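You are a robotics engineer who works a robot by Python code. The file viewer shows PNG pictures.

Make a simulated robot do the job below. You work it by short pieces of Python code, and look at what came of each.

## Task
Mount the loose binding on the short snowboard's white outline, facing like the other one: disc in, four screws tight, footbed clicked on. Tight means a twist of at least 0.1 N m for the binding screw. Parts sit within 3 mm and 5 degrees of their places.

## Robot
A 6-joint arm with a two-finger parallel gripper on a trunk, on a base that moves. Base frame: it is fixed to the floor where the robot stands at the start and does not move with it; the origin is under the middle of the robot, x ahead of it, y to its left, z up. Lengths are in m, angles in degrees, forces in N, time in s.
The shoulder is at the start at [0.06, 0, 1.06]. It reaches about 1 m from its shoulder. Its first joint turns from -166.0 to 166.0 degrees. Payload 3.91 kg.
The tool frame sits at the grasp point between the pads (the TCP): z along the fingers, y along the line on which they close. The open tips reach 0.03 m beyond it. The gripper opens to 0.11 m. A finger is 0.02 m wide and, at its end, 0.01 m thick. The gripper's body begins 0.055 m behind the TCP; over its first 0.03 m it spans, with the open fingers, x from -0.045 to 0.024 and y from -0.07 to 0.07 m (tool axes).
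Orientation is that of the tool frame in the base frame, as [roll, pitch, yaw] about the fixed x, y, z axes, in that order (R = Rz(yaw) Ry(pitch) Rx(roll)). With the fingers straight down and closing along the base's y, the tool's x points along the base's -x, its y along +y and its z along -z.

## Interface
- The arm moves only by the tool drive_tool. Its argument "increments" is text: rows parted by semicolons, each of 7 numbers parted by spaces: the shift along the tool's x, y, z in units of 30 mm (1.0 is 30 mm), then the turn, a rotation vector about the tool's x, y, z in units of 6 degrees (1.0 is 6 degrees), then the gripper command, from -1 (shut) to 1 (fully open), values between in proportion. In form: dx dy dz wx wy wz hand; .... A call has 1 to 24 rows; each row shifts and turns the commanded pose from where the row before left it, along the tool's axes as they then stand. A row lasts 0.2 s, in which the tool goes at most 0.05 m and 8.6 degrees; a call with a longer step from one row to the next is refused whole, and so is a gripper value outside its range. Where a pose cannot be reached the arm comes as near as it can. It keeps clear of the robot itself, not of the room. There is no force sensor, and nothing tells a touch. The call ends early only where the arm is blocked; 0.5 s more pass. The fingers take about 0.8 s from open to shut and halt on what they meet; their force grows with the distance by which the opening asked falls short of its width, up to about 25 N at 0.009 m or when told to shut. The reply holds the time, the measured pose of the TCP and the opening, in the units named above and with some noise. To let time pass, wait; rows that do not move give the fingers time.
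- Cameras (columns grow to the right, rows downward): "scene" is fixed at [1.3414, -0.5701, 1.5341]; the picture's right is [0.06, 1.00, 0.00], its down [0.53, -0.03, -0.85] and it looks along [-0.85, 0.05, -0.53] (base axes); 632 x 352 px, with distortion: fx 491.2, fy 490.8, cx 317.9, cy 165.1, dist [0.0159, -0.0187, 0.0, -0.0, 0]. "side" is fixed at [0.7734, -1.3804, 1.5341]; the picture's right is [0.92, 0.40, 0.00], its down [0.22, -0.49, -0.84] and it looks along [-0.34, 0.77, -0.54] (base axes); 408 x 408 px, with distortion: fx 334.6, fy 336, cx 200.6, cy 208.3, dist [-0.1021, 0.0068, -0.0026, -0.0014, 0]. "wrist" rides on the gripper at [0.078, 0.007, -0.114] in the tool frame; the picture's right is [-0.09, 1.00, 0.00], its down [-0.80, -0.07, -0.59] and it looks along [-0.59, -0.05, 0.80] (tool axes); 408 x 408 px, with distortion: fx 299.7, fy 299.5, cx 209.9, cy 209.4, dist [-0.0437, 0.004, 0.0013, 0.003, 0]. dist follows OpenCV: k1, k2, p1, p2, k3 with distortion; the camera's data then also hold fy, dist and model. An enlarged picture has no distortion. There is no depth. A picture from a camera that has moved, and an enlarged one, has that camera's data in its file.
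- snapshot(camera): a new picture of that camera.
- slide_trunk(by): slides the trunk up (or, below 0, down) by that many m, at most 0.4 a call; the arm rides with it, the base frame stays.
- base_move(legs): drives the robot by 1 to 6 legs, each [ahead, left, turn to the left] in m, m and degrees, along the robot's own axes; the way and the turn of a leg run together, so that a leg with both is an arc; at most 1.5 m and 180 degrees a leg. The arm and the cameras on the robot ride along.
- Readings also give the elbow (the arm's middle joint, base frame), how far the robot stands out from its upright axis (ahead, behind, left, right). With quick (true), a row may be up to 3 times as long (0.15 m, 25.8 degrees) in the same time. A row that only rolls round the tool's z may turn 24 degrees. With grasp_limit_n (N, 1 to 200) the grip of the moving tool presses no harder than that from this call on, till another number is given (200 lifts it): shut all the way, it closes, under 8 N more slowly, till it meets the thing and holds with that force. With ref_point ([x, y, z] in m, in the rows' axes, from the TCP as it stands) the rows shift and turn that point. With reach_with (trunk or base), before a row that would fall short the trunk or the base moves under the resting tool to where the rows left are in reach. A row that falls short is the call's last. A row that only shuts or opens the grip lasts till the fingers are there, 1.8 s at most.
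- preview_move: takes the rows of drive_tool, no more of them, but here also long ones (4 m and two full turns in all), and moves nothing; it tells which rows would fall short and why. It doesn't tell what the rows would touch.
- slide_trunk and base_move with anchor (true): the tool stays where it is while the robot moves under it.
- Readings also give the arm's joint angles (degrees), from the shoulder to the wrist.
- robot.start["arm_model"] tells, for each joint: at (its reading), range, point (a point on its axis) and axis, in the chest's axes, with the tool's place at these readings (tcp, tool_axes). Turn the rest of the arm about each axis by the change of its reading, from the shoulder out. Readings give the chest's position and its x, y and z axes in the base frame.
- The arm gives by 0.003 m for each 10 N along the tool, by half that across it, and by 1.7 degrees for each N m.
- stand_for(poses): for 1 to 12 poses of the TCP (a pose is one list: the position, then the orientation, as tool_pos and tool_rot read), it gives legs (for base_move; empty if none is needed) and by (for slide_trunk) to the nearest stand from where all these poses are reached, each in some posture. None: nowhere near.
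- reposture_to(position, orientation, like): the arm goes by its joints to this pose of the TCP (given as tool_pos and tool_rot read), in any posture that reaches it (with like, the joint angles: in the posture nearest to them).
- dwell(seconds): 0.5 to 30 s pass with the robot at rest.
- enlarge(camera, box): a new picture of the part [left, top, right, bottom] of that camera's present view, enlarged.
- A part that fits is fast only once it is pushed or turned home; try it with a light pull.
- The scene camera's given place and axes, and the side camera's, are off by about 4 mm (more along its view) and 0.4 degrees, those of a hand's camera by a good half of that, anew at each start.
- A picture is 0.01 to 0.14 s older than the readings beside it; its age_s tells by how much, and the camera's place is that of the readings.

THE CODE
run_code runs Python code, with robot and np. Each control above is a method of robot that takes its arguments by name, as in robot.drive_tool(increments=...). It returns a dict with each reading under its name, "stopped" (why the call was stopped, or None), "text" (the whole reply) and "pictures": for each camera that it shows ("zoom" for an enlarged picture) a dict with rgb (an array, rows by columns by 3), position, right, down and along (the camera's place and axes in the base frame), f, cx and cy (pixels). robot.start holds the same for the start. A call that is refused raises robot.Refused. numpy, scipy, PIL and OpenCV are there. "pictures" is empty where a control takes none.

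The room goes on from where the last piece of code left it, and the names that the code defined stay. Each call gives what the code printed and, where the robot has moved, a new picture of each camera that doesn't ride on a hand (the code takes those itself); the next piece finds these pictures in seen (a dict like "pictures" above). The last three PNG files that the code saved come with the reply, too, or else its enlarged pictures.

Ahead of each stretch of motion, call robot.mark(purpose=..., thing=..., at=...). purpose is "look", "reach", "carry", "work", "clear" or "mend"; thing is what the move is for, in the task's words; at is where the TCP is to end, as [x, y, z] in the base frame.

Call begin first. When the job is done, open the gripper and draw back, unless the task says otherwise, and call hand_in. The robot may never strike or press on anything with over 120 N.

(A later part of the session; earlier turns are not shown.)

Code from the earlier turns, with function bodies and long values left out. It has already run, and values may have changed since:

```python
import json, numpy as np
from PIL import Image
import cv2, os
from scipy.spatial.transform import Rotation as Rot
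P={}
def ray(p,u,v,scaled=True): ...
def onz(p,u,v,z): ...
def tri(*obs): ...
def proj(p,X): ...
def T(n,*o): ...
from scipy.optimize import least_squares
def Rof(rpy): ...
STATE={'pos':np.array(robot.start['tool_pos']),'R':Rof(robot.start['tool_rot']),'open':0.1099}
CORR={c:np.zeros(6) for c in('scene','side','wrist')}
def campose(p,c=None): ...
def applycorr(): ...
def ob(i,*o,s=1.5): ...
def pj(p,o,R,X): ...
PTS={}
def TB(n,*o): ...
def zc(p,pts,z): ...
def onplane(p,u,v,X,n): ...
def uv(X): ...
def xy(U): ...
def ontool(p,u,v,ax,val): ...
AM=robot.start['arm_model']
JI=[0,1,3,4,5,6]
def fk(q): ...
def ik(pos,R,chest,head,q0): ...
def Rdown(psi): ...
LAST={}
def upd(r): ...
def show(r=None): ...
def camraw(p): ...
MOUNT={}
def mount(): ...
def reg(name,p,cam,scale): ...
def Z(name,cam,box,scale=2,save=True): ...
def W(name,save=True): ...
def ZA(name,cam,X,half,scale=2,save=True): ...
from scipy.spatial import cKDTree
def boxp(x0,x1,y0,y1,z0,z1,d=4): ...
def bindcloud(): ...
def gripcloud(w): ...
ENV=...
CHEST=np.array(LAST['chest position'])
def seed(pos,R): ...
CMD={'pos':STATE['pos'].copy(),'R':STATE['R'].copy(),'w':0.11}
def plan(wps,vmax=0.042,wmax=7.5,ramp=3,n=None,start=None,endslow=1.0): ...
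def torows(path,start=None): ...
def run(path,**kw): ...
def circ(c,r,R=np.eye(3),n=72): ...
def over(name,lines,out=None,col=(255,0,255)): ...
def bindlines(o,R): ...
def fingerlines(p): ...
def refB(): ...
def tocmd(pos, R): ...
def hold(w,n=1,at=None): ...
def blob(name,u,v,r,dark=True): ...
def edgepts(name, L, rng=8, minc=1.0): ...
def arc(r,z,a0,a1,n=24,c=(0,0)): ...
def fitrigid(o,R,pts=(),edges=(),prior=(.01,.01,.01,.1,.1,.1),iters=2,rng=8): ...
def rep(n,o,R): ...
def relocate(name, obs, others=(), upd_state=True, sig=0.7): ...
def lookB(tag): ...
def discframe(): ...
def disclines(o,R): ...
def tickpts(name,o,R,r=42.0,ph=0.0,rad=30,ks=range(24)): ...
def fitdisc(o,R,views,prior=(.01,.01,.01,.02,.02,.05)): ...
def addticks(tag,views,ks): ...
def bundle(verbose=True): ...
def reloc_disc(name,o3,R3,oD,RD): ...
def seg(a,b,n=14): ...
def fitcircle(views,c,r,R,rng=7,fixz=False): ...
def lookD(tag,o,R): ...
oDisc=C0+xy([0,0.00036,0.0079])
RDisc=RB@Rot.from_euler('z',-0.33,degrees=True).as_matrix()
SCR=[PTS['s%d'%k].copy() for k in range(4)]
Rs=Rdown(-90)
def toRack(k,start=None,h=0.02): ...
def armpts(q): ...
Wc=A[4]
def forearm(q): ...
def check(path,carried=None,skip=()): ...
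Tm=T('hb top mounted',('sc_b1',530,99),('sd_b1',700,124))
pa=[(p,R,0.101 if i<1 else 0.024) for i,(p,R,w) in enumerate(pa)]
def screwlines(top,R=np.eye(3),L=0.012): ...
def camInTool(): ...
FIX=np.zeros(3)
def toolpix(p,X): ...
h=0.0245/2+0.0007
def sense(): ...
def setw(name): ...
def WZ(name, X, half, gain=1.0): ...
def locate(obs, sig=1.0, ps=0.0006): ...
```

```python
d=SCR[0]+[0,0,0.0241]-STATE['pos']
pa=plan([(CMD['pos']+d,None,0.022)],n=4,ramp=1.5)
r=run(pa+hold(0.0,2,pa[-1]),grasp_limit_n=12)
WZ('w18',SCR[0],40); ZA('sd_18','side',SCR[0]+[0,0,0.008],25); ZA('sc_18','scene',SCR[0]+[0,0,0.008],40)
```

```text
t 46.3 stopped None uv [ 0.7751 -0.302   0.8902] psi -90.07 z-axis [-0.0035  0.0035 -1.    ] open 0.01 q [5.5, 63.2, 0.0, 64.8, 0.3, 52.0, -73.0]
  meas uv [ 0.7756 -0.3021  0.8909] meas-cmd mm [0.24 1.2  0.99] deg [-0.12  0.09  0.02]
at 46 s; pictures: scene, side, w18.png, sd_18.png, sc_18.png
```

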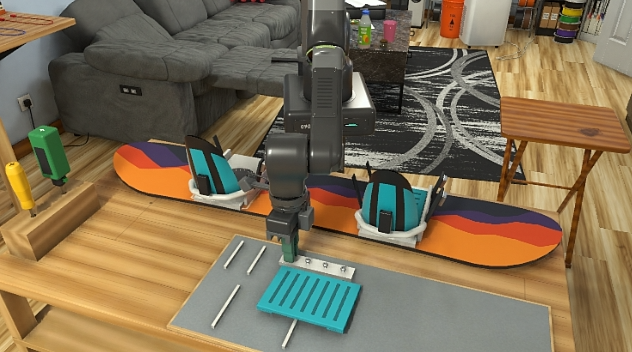

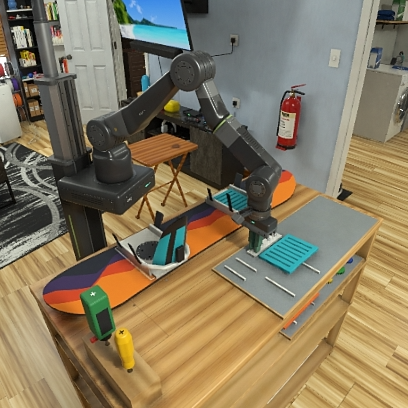

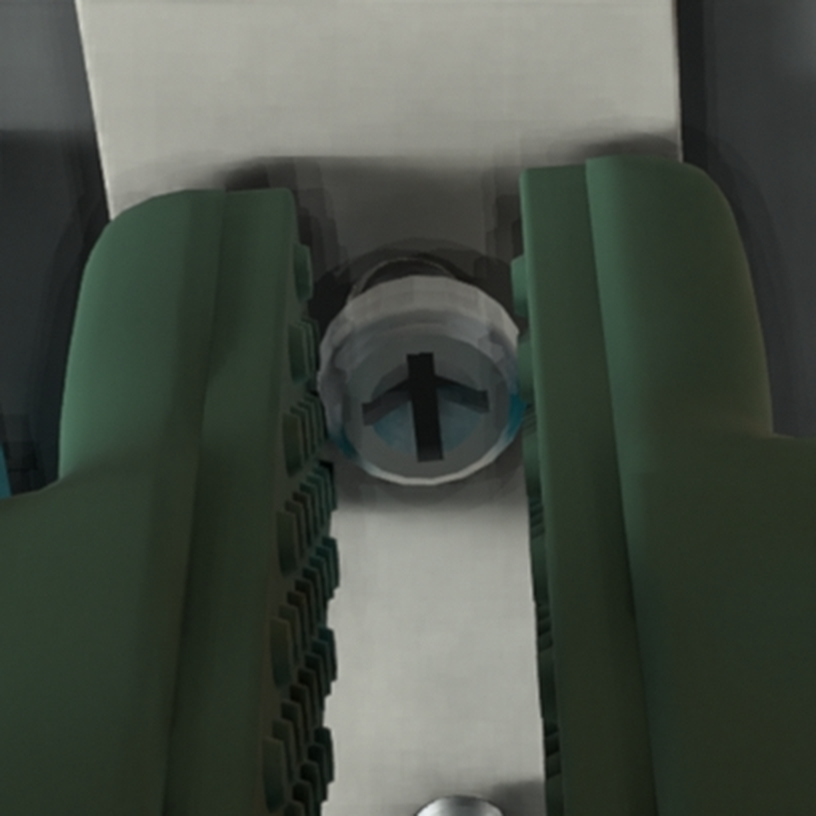

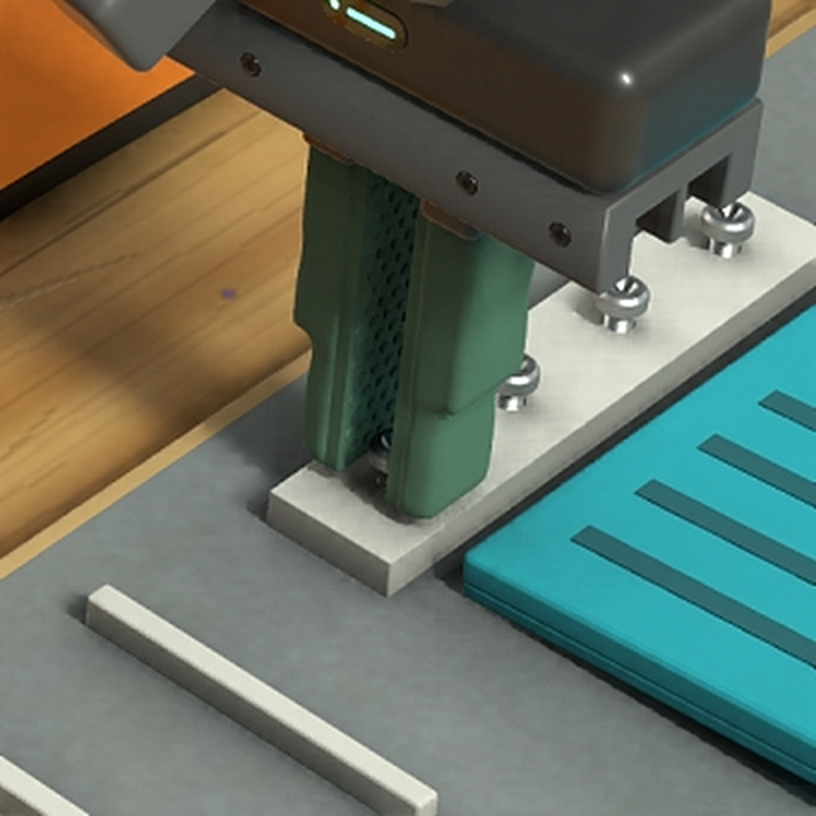

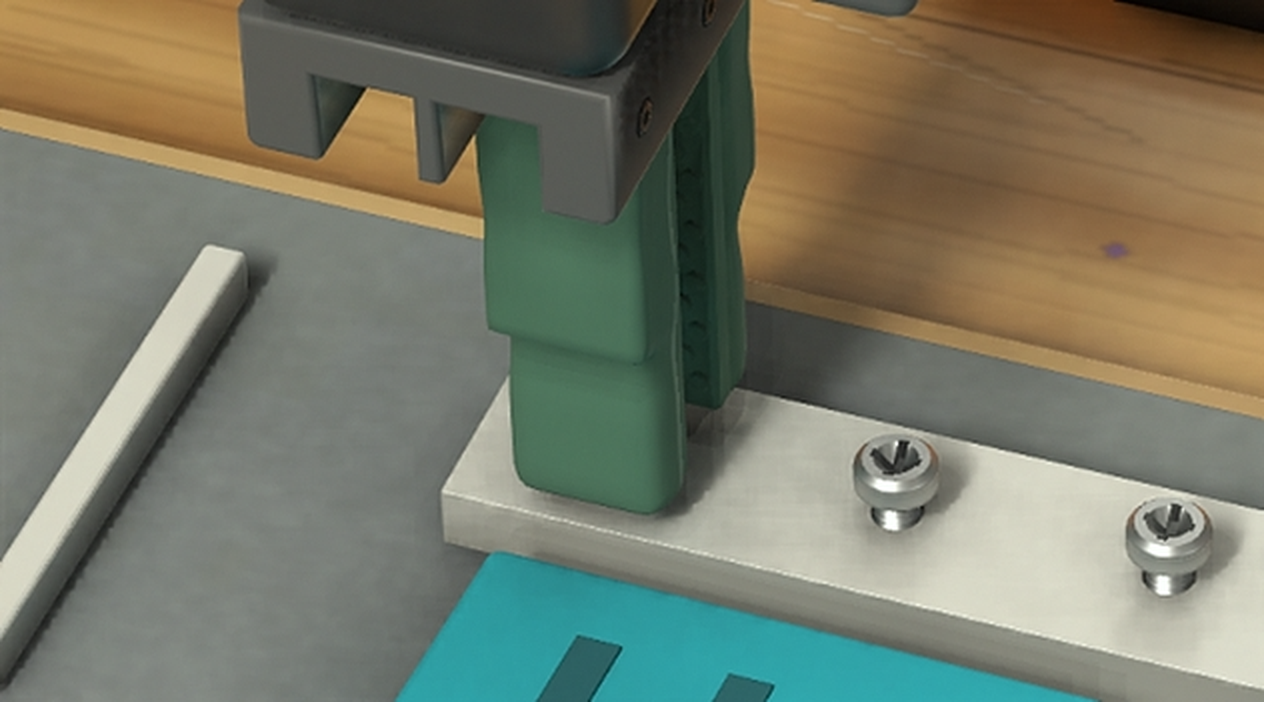

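```python
HS_o=STATE['R'].T@(SCR[0]-STATE['pos']); print(HS_o)
HOLES={(a,b):oDisc+RDisc@np.array([a*.02,b*.02,0]) for a in(-1,1) for b in(-1,1)}
robot.mark(purpose='carry',thing='binding screw',at=list(HOLES[(1,1)]+[0,0,0.033]))
r=run(plan([(CMD['pos']+[0,0,0.03],None,0.0)],n=4,ramp=1.5))
top=STATE['pos']+STATE['R']@HS_o
WZ('w19',top,34); ZA('sd_19','side',top,20); ZA('sc_19','scene',top,35)
```

```text
[-0.0007 -0.0006  0.0248]
t 47.4 stopped None uv [ 0.7756 -0.3025  0.9216] psi -90.07 z-axis [-0.0035  0.0035 -1.    ] open 0.01 q [5.5, 60.3, 0.0, 65.1, 0.2, 54.6, -72.9]
  meas uv [ 0.7756 -0.3024  0.9212] meas-cmd mm [0.32 0.81 1.27] deg [-0.13  0.09 -0.  ]
at 47 s; pictures: scene, side, w19.png, sd_19.png, sc_19.png
```

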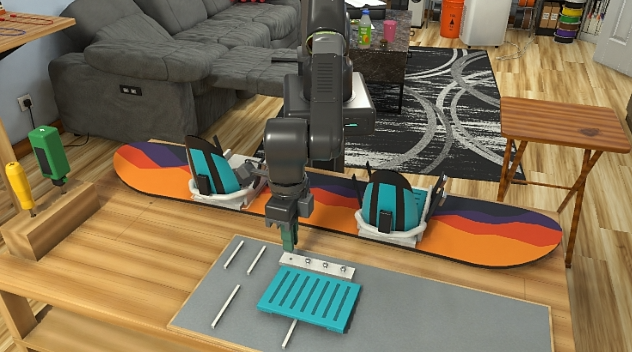

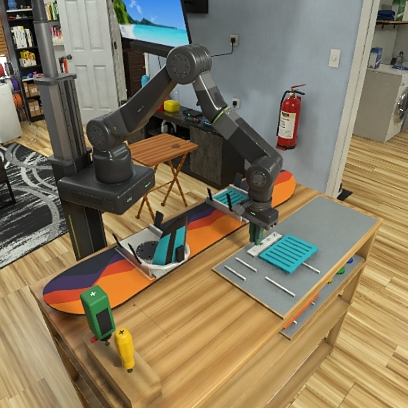

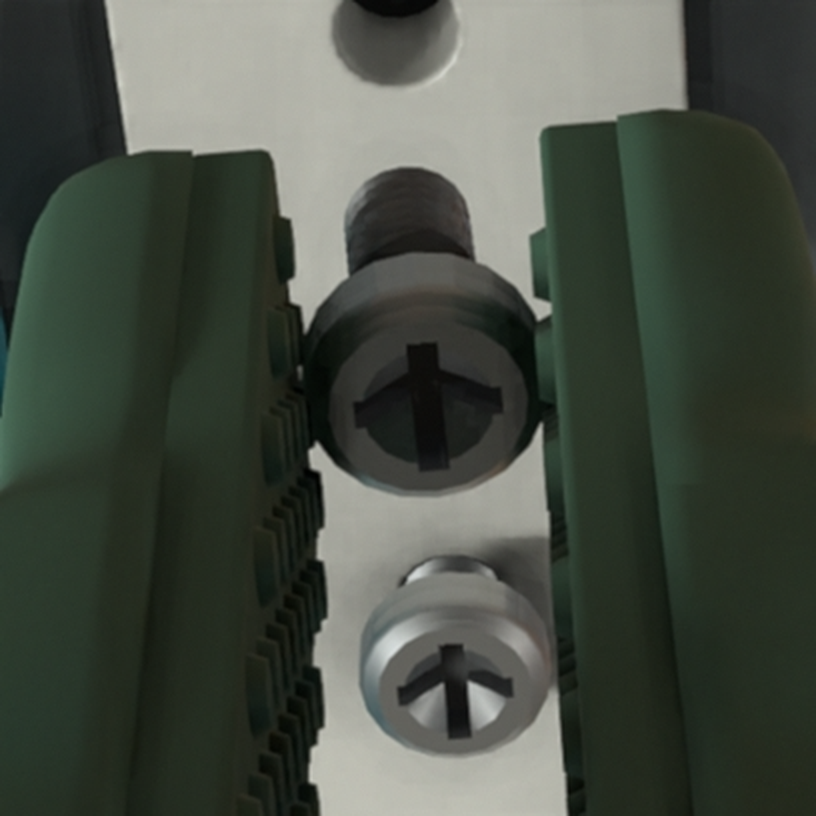

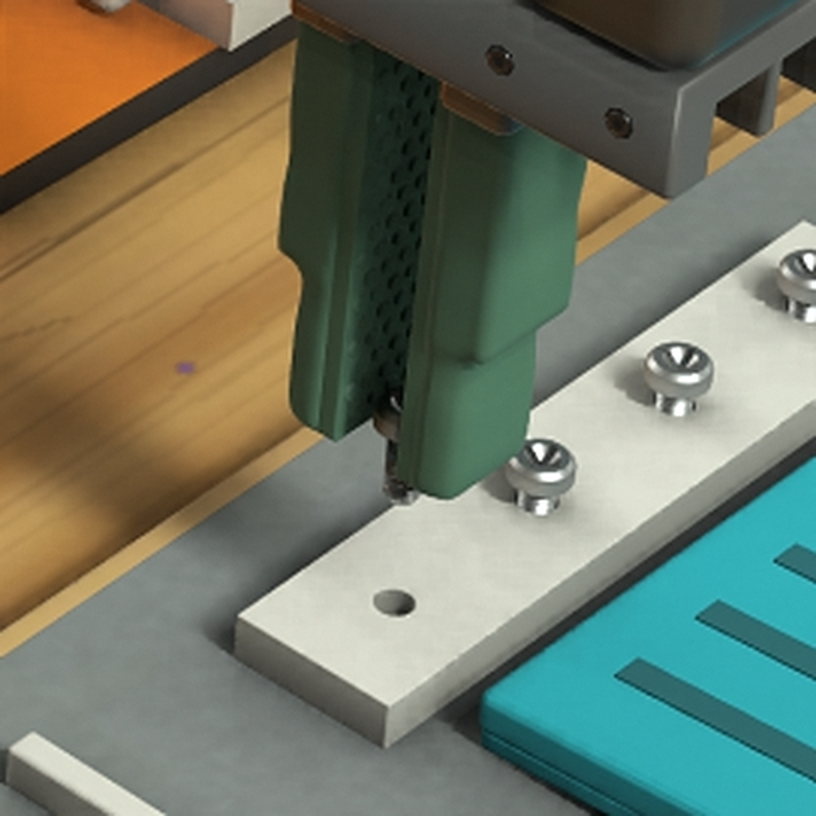

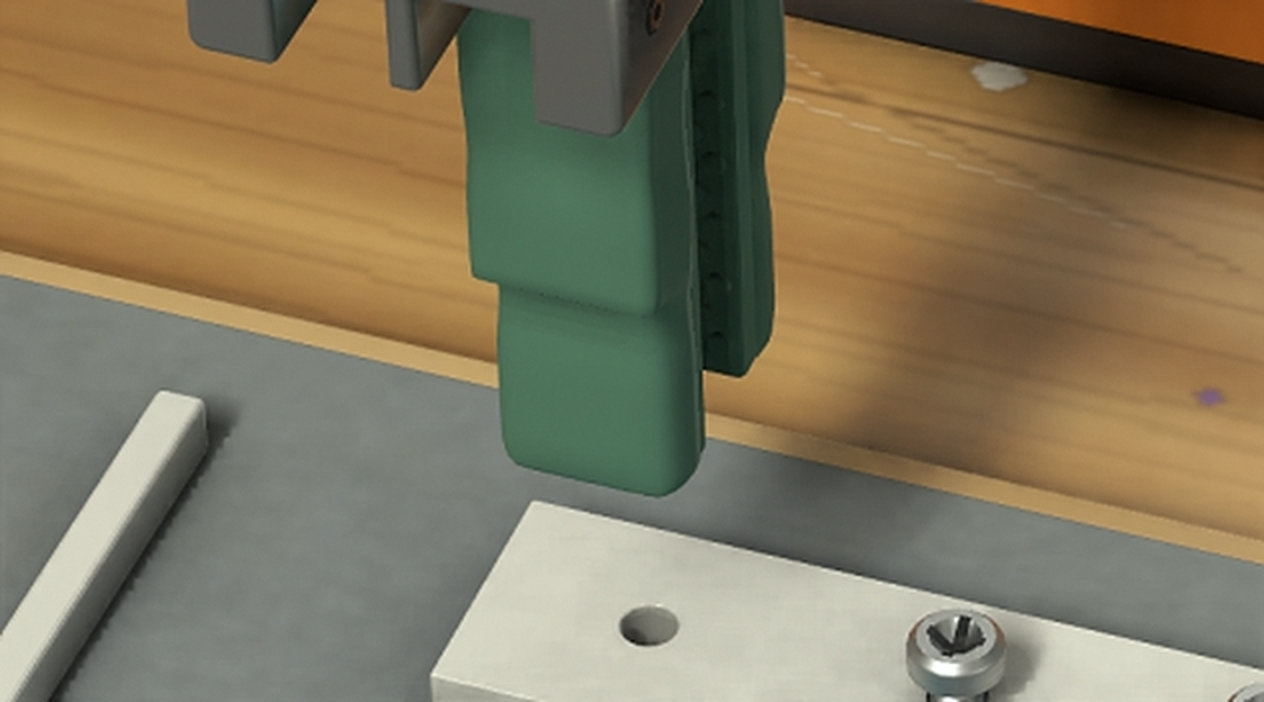

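```python
def toolray(pn,u,v):
    p=P[pn]; t,R=camInTool(); s=p['scale']; d=R@np.array([((u+.5)/s-.5-p['cx'])/p['f'],((v+.5)/s-.5-p['cy'])/p['f'],1]); return t,d/np.linalg.norm(d)
def toolz(pn,u,v,z):
    t,d=toolray(pn,u,v); return t+d*(z-t[2])/d[2]
tp_=toolz('w19',428,404,0.0248); print('top',tp_*1000,'top radius',np.linalg.norm(toolz('w19',527,398,0.0248)-toolz('w19',329,412,0.0248))*500)
for z in np.arange(0.038,0.045,0.001): print(round(z-0.0248,4),'tip front',(toolz('w19',404,168,z)*1000).round(2),'r',np.linalg.norm(toolz('w19',470,222,z)-toolz('w19',345,232,z))*500)
for z in (0.028,0.029,0.030): print(round(z-0.0248,4),'head front',(toolz('w19',415,252,z)*1000).round(2))
top=STATE['pos']+STATE['R']@tp_
over('sd_19',screwlines(top,L=0.012)+fingerlines('sd_19')+[circ(SCR[0]-[0,0,.009],.0034,n=24)])
```

```text
top [-0.5338  0.0421 24.8   ] top radius 4.351793907121402
0.0132 tip front [ 4.38 -0.59 38.  ] r 2.9160855481955785
0.0142 tip front [ 3.89 -0.63 39.  ] r 2.935521311651688
0.0152 tip front [ 3.4  -0.67 40.  ] r 2.954957075107798
0.0162 tip front [ 2.91 -0.71 41.  ] r 2.974392838563907
0.0172 tip front [ 2.42 -0.75 42.  ] r 2.993828602020017
0.0182 tip front [ 1.93 -0.8  43.  ] r 3.013264365476127
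0.0192 tip front [ 1.43 -0.84 44.  ] r 3.0327001289322366
0.0032 head front [ 5.24 -0.03 28.  ]
0.0042 head front [ 4.72 -0.07 29.  ]
0.0052 head front [ 4.21 -0.12 30.  ]
at 47 s; pictures: sd_19.png
```

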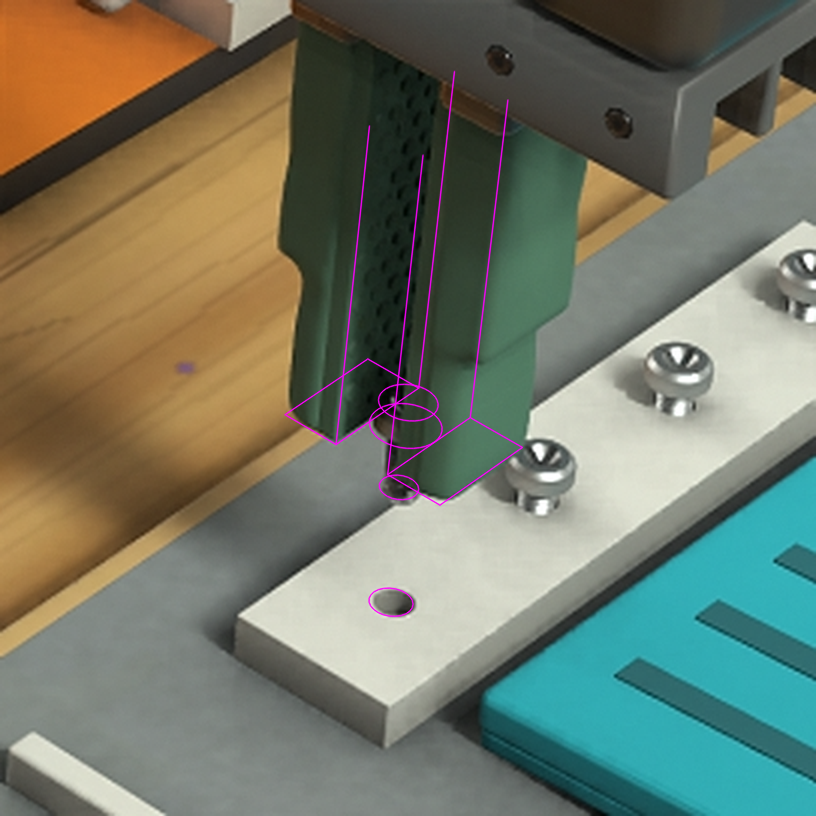

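```python
TIP=toolz('w19',407.5,227,0.042); TIP[0]=toolz('w19',404,168,0.042)[0]-0.003; print(TIP*1000)
OFF_DISC=xy([0.0006,0.0015,0.0006])
def toHole(hole,Rt,tip,h=0.003,start=None):
    s0=start or (CMD['pos'],CMD['R'],CMD['w']); g=hole-Rt@tip+[0,0,h]-OFF_DISC; U=uv(s0[0]); gu=uv(g); wp=[]
    if U[2]<0.915: wp.append((s0[0]+[0,0,0.022],None,0.0))
    wp+=[(xy([0.765,min(U[1]-0.025,-0.27),0.975]),None,0.0),(xy([0.68,-0.37,1.03]),Rt,0.0),(xy([0.585,-0.46,1.03]),Rt,0.0),(g+[0,0,0.075],Rt,0.0),(g,Rt,0.0)]
    return plan(wp,vmax=0.04,ramp=2.5,start=s0,endslow=1.8)
pa=toHole(HOLES[(1,1)],CMD['R'],TIP); print(len(pa)); check(pa[:-2],np.array([TIP]))
r=run(pa)
def lookS(tag,half=34):
    tip=STATE['pos']+STATE['R']@TIP
    WZ('wd'+tag,oDisc,105); WZ('ws'+tag,tip,half,gain=1.5); 
    o3,R3=fitdisc(oDisc.copy(),RDisc.copy(),[('wd'+tag,range(24))],prior=(.002,.002,.002,.003,.003,.01))
    tk=[t for t in tickpts('wd'+tag,o3,R3,r=41.5) if np.linalg.norm(proj('wd'+tag,o3+R3@np.array(t[3])/1000)-t[1:3])<1.0]; print('ticks',len(tk)); rep('disc seen',o3,R3)
    locate([(n,oDisc+RDisc@np.array(X)/1000,u,v) for n,u,v,X in tk],sig=0.5,ps=0.001)
    return STATE['pos']+STATE['R']@TIP
tip=lookS('20'); print('tip-hole mm',uv(tip-HOLES[(1,1)])*1000)
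P['ws20']['big']=P['ws20']['view']; over('ws20',[circ(HOLES[(1,1)],.0035),circ(tip,.003)]); ZA('sd_20','side',tip,20)
```

```text
[-0.584 -0.853 42.   ]
16
clearances {('grip', 'fb'): (0.0337, 0), ('load', 'fb'): (0.0308, 0), ('forearm', 'mounted'): (0.0707, 0), ('grip', 'new'): (0.0287, 13), ('load', 'new'): (0.0168, 13)} ik err 0.0 q end [ 27.  45.   0. 104.   1.  31. -95.]
t 51.1 stopped None uv [ 0.57   -0.5168  0.9017] psi -90.07 z-axis [-0.0035  0.0035 -1.    ] open 0.01 q [26.9, 47.3, 0.0, 104.7, 0.3, 28.1, -94.5]
  meas uv [ 0.5701 -0.517   0.9016] meas-cmd mm [0.17 0.08 0.78] deg [-0.14  0.09  0.04]
disc fit n 20 med res 0.23099999999999998 max 0.63
ticks 20
disc seen off mm [ 0.05 -0.51  8.06] rot deg [-0.07 -0.09 -0.19]
locate mm [ 0.01  0.8  -0.13] deg [ 0.02  0.03 -0.14] med res 0.25 max 0.7 off [0.18 0.87 0.65]
tip-hole mm [-0.5093 -0.7183  3.0435]
at 51 s; pictures: scene, side, wd20.png, ws20.png, sd_20.png
```

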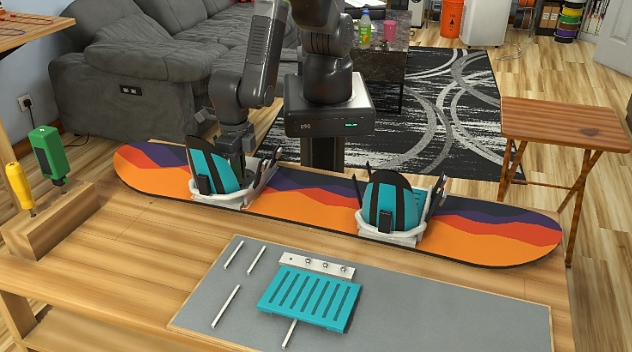

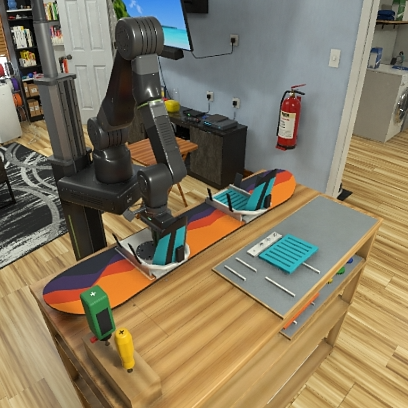

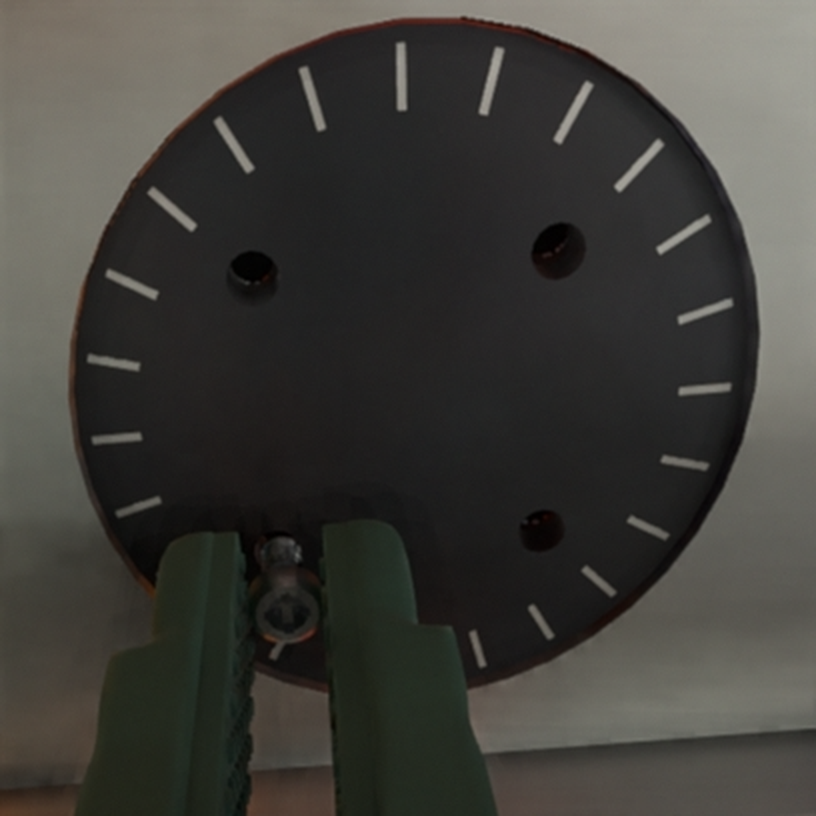

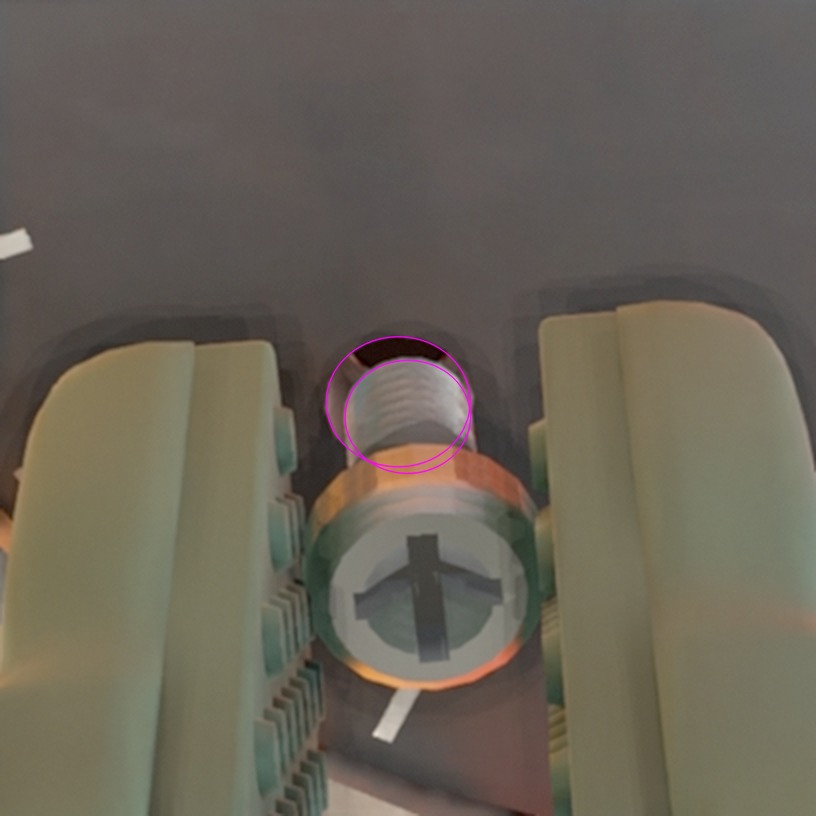

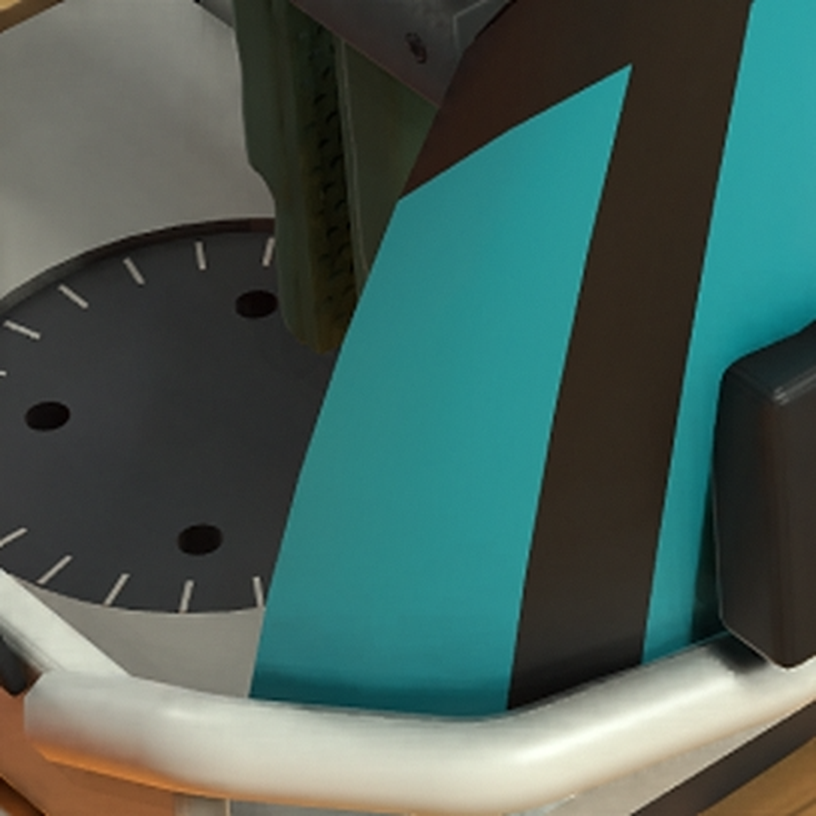

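```python
d=xy([0.0006,0.00055,0])
r=run(plan([(CMD['pos']+d+[0,0,-0.002],None,0.0),(CMD['pos']+d+[0,0,-0.006],None,0.0)],n=4,ramp=1))
tip=lookS('21'); print('tip-hole mm',uv(tip-HOLES[(1,1)])*1000)
P['ws21']['big']=P['ws21']['view']; over('ws21',[circ(HOLES[(1,1)],.0035),circ(tip,.003),circ(STATE['pos']+STATE['R']@tp_,.00435)])
```

```text
t 52.1 stopped None uv [ 0.571  -0.5151  0.8946] psi -90.07 z-axis [-0.0035  0.0035 -1.    ] open 0.01 q [26.7, 48.3, 0.0, 104.6, 0.3, 27.2, -94.3]
  meas uv [ 0.5711 -0.5152  0.8943] meas-cmd mm [ 0.53  1.38 -0.56] deg [-0.11  0.12  0.03]
disc fit n 20 med res 0.16799999999999998 max 4.199999999999999
ticks 19
disc seen off mm [0.5  0.27 7.87] rot deg [-0.17 -0.09 -0.21]
locate mm [-0.43  0.01  0.08] deg [ 0.05  0.04 -0.12] med res 0.19 max 0.7 off [ 0.09  1.39 -0.49]
tip-hole mm [-0.0232  0.3978 -4.0881]
at 52 s; pictures: scene, side, wd21.png, ws21.png
```

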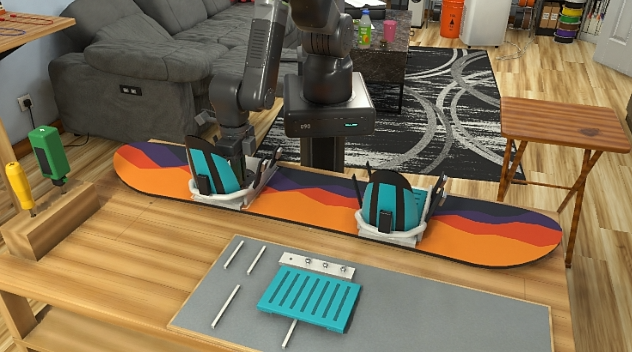

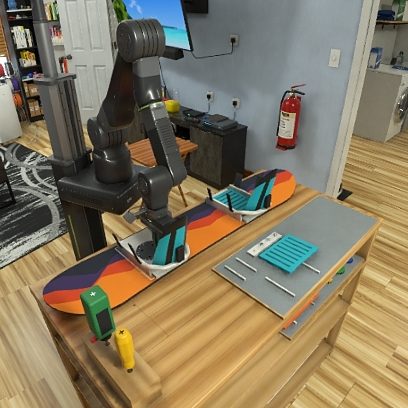

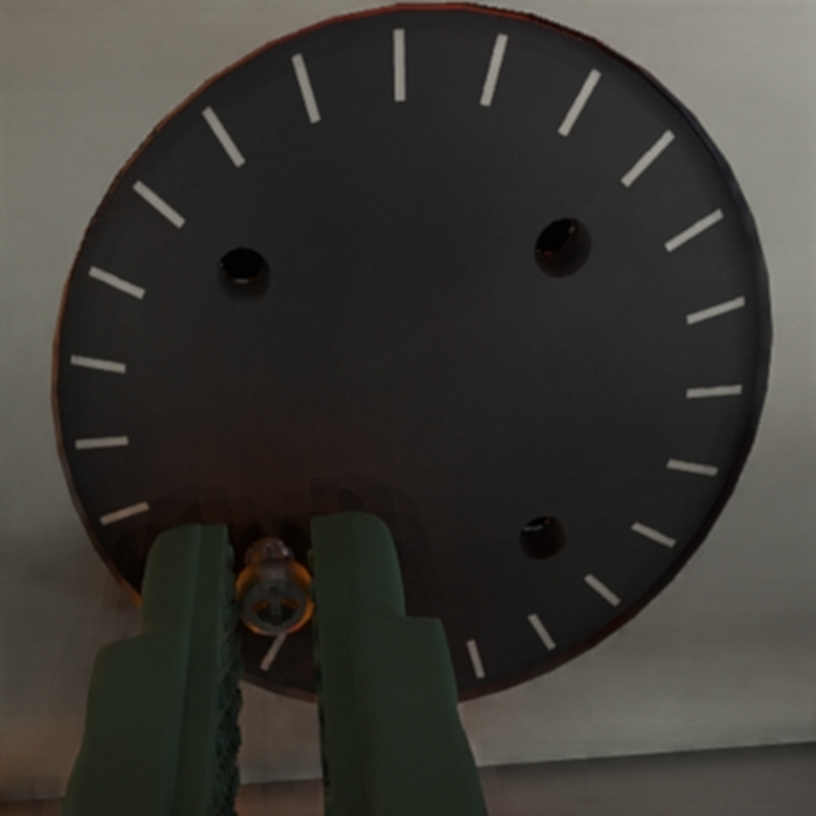

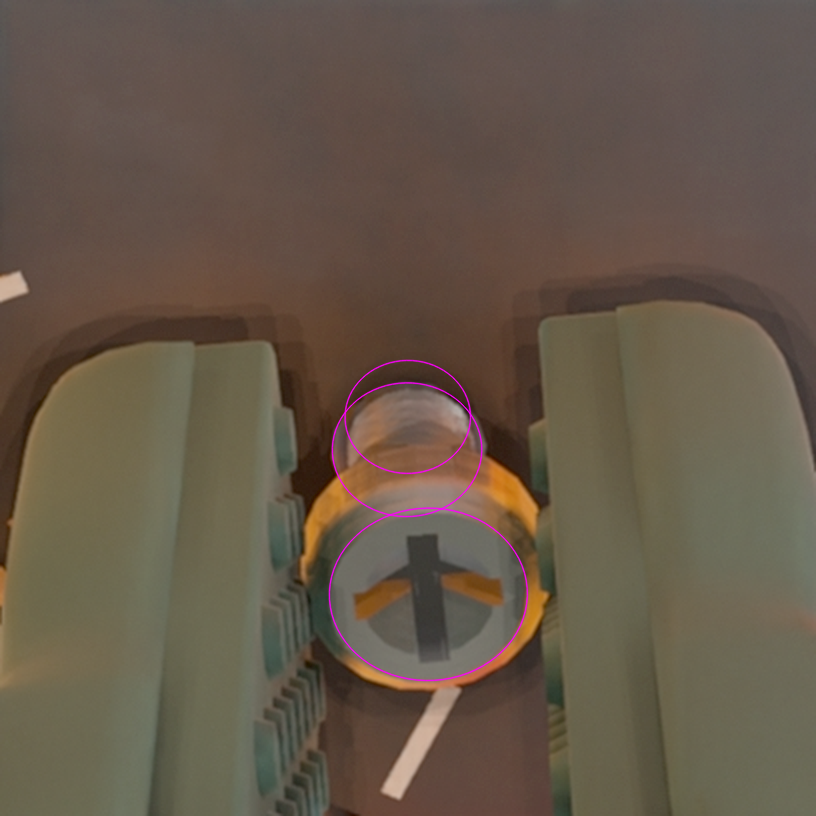

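```python
pa=plan([(CMD['pos']+xy([0.0002,-0.0005,-0.0034]),None,0.0)],n=2,ramp=1)
r=run(pa+hold(0.0,1,pa[-1])+hold(0.02,1,pa[-1]))
tip=lookS('22'); print('tip-hole mm',uv(tip-HOLES[(1,1)])*1000)
P['ws22']['big']=P['ws22']['view']; over('ws22',[circ(HOLES[(1,1)],.0035),circ(PTS['i2']+[0,0,0.0172],.00435)])
```

```text
t 53.2 stopped None uv [ 0.5692 -0.516   0.893 ] psi -90.07 z-axis [-0.0052  0.0035 -1.    ] open 0.02 q [26.8, 48.7, 0.0, 104.5, 0.4, 27.0, -94.4]
  meas uv [ 0.5697 -0.5161  0.8927] meas-cmd mm [-1.06  0.92  1.23] deg [-0.11  0.19 -0.  ]
disc fit n 21 med res 0.21 max 3.01
ticks 18
disc seen off mm [-0.92 -0.42  9.03] rot deg [-0.18 -0.02 -0.43]
locate mm [ 0.91  0.76 -1.07] deg [0.06 0.01 0.09] med res 0.25 max 0.7 off [-0.16  1.68  0.15]
tip-hole mm [-0.108   0.1907 -6.8491]
at 53 s; pictures: scene, side, wd22.png, ws22.png
```

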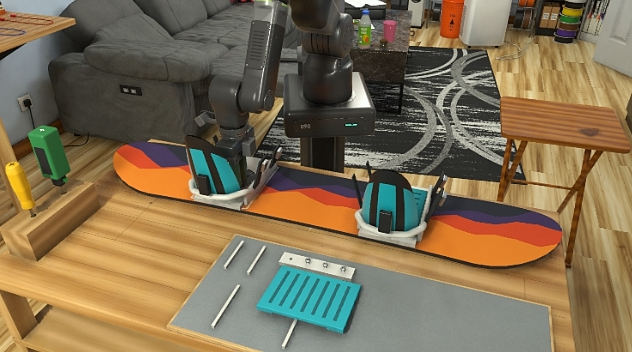

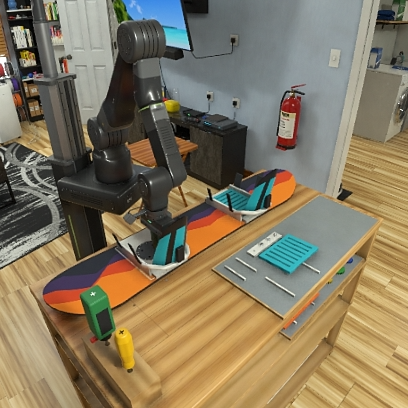

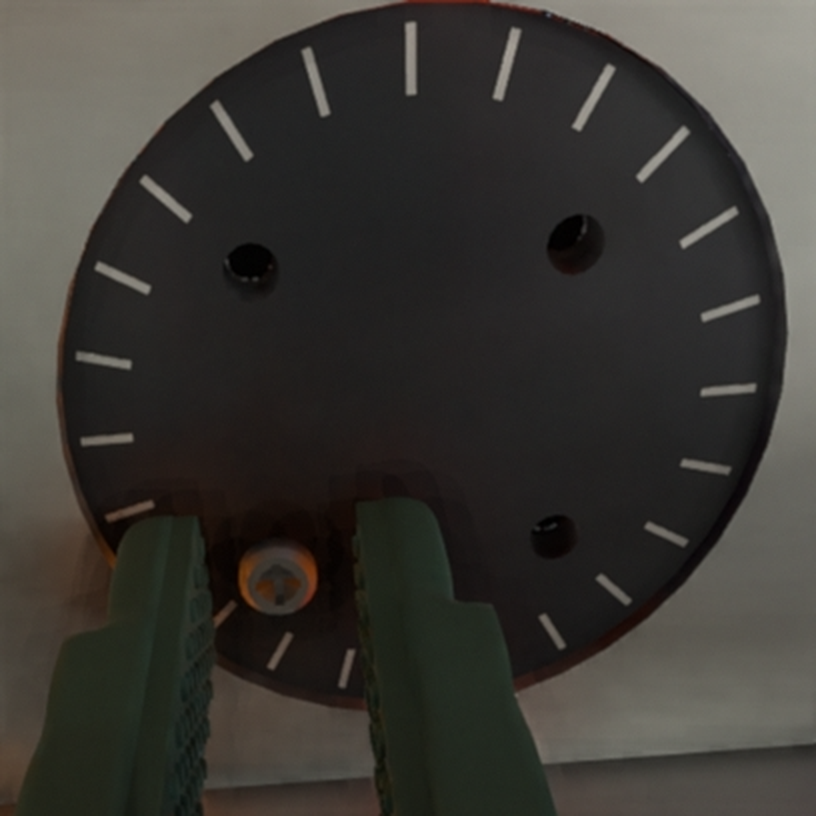

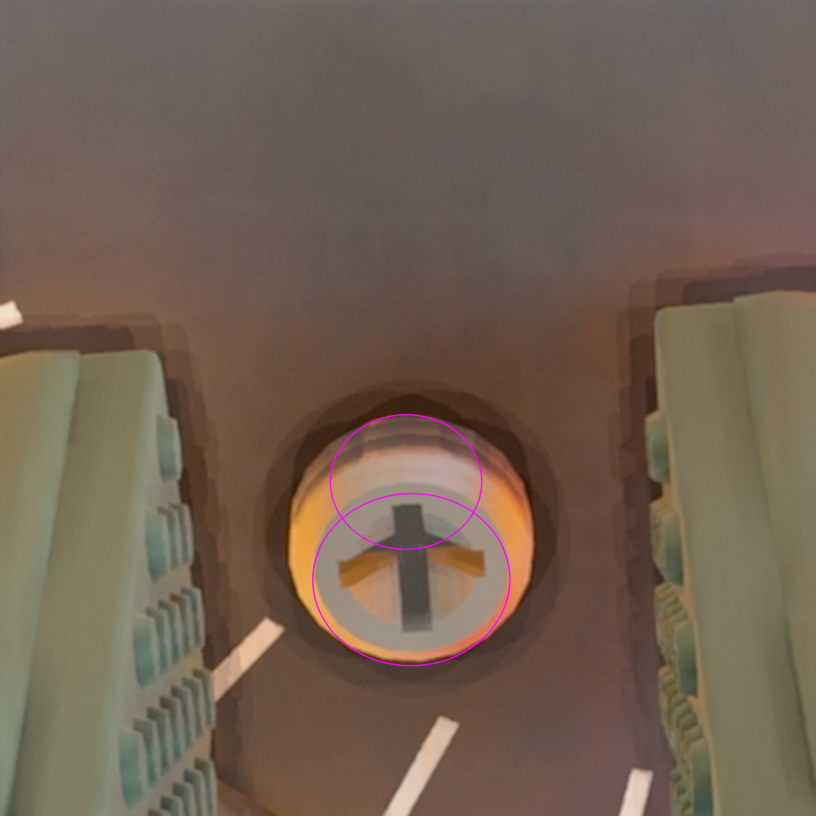

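```python
OFF_RACK=xy([0.0004,0.0012,0.0008])
k=1; pa=toRack(1,h=0.016); pa=[(p,R,0.02 if i<1 else 0.022) for i,(p,R,w) in enumerate(pa)]
robot.mark(purpose='reach',thing='binding screw',at=list(SCR[1]+[0,0,0.0245]))
r=run(pa)
WZ('w23',SCR[1],50); over('w23',screwlines(SCR[1])[:1]+[circ(SCR[0]-[0,0,.009],.0032,n=24)]); ZA('sd_23','side',SCR[1]+[0,0,0.008],25);over('sd_23',fingerlines('sd_23')); print(proj('w23',SCR[1]))
```

```text
t 56.9 stopped None uv [ 0.7761 -0.2649  0.904 ] psi -90.17 z-axis [-0.  0. -1.] open 0.0215 q [2.2, 62.6, 0.0, 63.3, 0.0, 54.0, -69.5]
  meas uv [ 0.7761 -0.2651  0.9046] meas-cmd mm [ 0.5   1.45 -1.17] deg [-0.24 -0.11 -0.02]
[412.5749 410.0859]
at 57 s; pictures: scene, side, w23.png, sd_23.png
```

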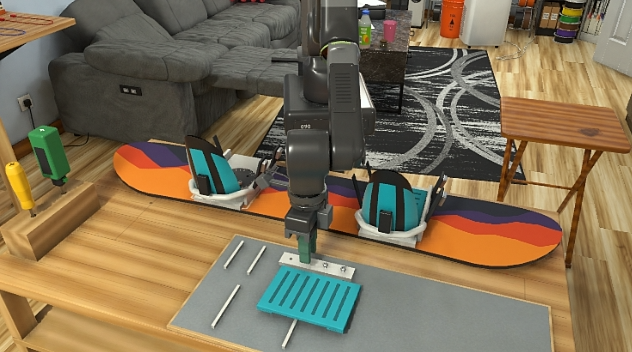

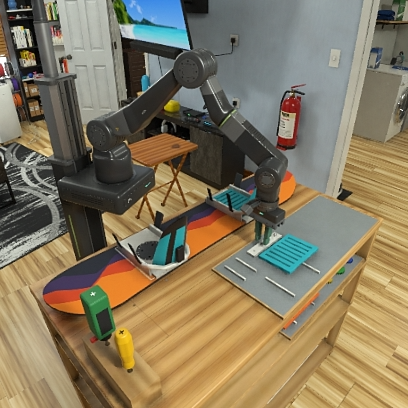

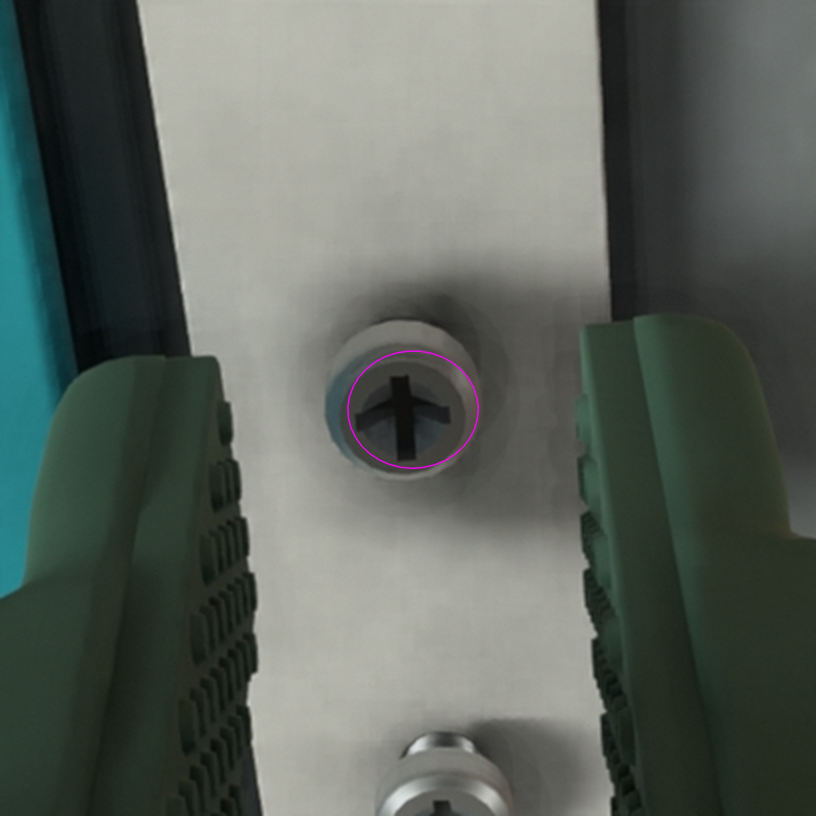

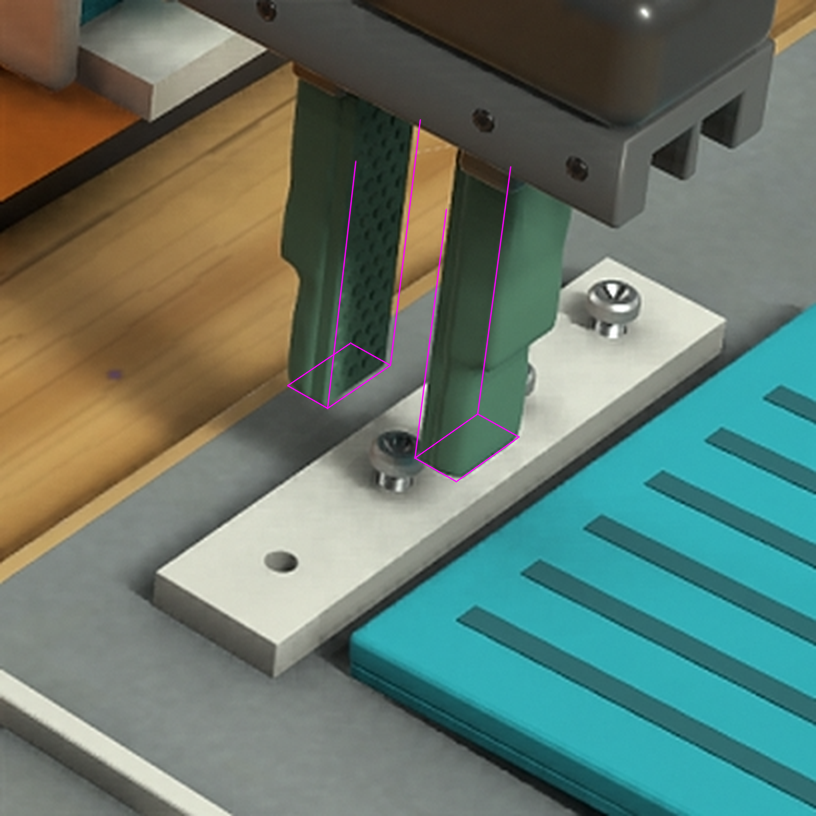

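```python
def pick(k,pic,u,v,depth=0.0056):
    locate([(pic,SCR[k],u,v)],sig=1.0)
    ax=STATE['R'].T@np.array([0,0,-1.]); want=np.array([0,0,0.030])-ax*depth
    d=SCR[k]-STATE['R']@want-STATE['pos']; print('move',uv(d)*1000)
    pa=plan([(CMD['pos']+d*[1,1,0.4],None,0.021),(CMD['pos']+d,None,0.021)],n=4,ramp=1.5)
    r=run(pa+hold(0.0,2,pa[-1]),grasp_limit_n=12); return r
pick(1,'w23',403,418)
WZ('w24',SCR[1],34,gain=1.3); print(proj('w24',SCR[1]))
```

```text
locate mm [-0.7  -0.44 -0.19] deg [-0.  0. -0.] med res 0.07 max 0.1 off [-0.19  1.01 -1.36]
move [  0.5925   0.1602 -13.9389]
t 59.4 stopped None uv [ 0.7777 -0.2635  0.8935] psi -90.17 z-axis [-0.  0. -1.] open 0.0101 q [2.2, 63.9, 0.0, 62.9, 0.0, 53.0, -69.4]
  meas uv [ 0.7772 -0.264   0.893 ] meas-cmd mm [1.01 2.47 1.12] deg [-0.31 -0.12 -0.04]
[414.648  410.7934]
at 59 s; pictures: scene, side, w24.png
```

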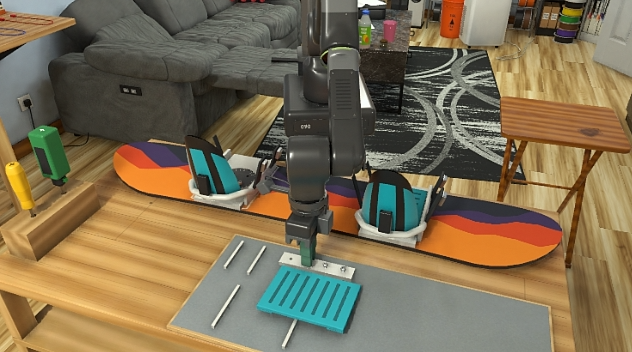

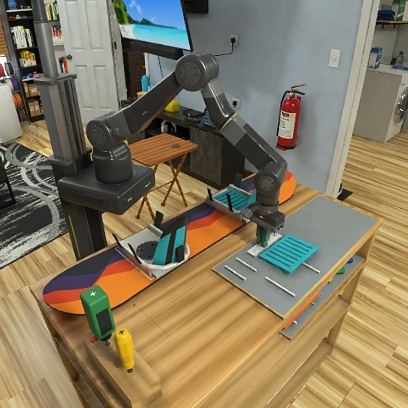

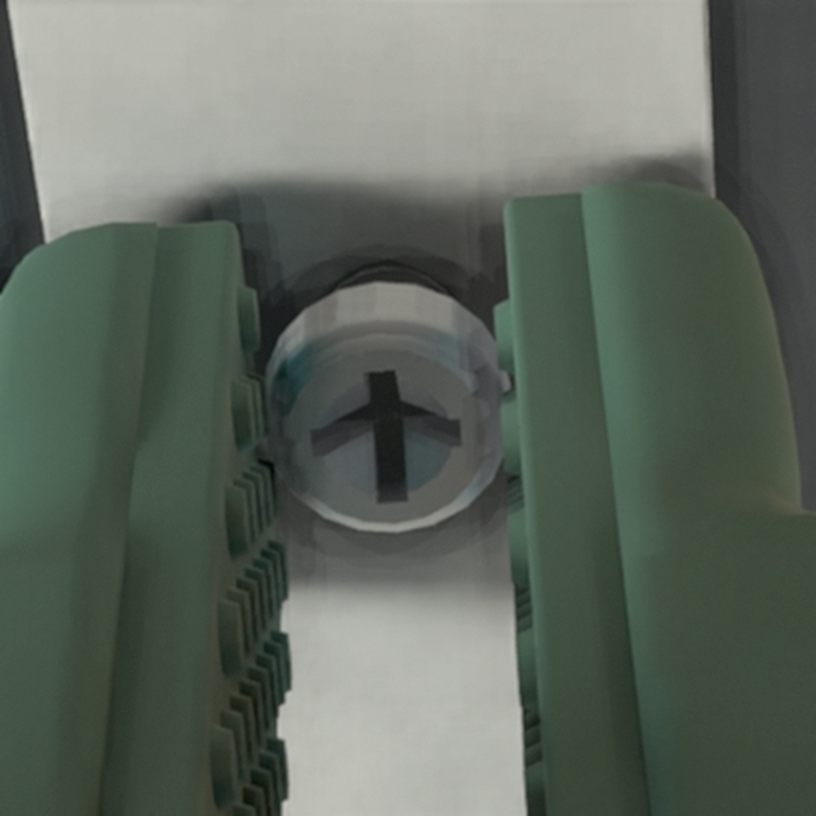

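```python
ZA('sd_24','side',SCR[1]+[0,0,0.008],25); ZA('sc_24','scene',SCR[1]+[0,0,0.008],40)
def track(a,b,box,Xa,Xb,rng=30):
    # where the patch box of picture a (taken with the point at Xa) shows in picture b, against the prediction for Xb
    x0,y0,x1,y1=box; Tm=P[a]['big'][y0:y1,x0:x1]; s=proj(b,Xb)-proj(a,Xa); cx,cy=int(round(x0+s[0])),int(round(y0+s[1]))
    S=P[b]['big'][max(cy-rng,0):cy+Tm.shape[0]+rng,max(cx-rng,0):cx+Tm.shape[1]+rng]; m=cv2.matchTemplate(S,Tm,cv2.TM_CCOEFF_NORMED); j,i=np.unravel_index(m.argmax(),m.shape)
    di=dj=0
    if 0<i<m.shape[1]-1: di=(m[j,i-1]-m[j,i+1])/2/(m[j,i-1]-2*m[j,i]+m[j,i+1])
    if 0<j<m.shape[0]-1: dj=(m[j-1,i]-m[j+1,i])/2/(m[j-1,i]-2*m[j,i]+m[j+1,i])
    return proj(a,Xa)+(max(cx-rng,0)+i+di-x0,max(cy-rng,0)+j+dj-y0),m.max()
Xa=P['sd_18']['tpos']+xy([0.012,0,-0.015]); Xb=STATE['pos']+xy([0.012,0,-0.015])
(u1,v1),m1=track('sd_18','sd_24',(395,380,500,520),Xa,Xb); (u2,v2),m2=track('sc_18','sc_24',(480,300,680,490),Xa,Xb); X,e=tri(('sd_24',u1,v1),('sc_24',u2,v2)); print(m1,m2,e,uv(X-Xb)*1000)
for n in('sd_18','sd_24','sc_24'): over(n,fingerlines(n))
```

```text
0.9769431 0.8640991 [0.0, 0.0] [-0.925  -1.0975 -0.89  ]
at 59 s; pictures: sd_18.png, sd_24.png, sc_24.png
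```

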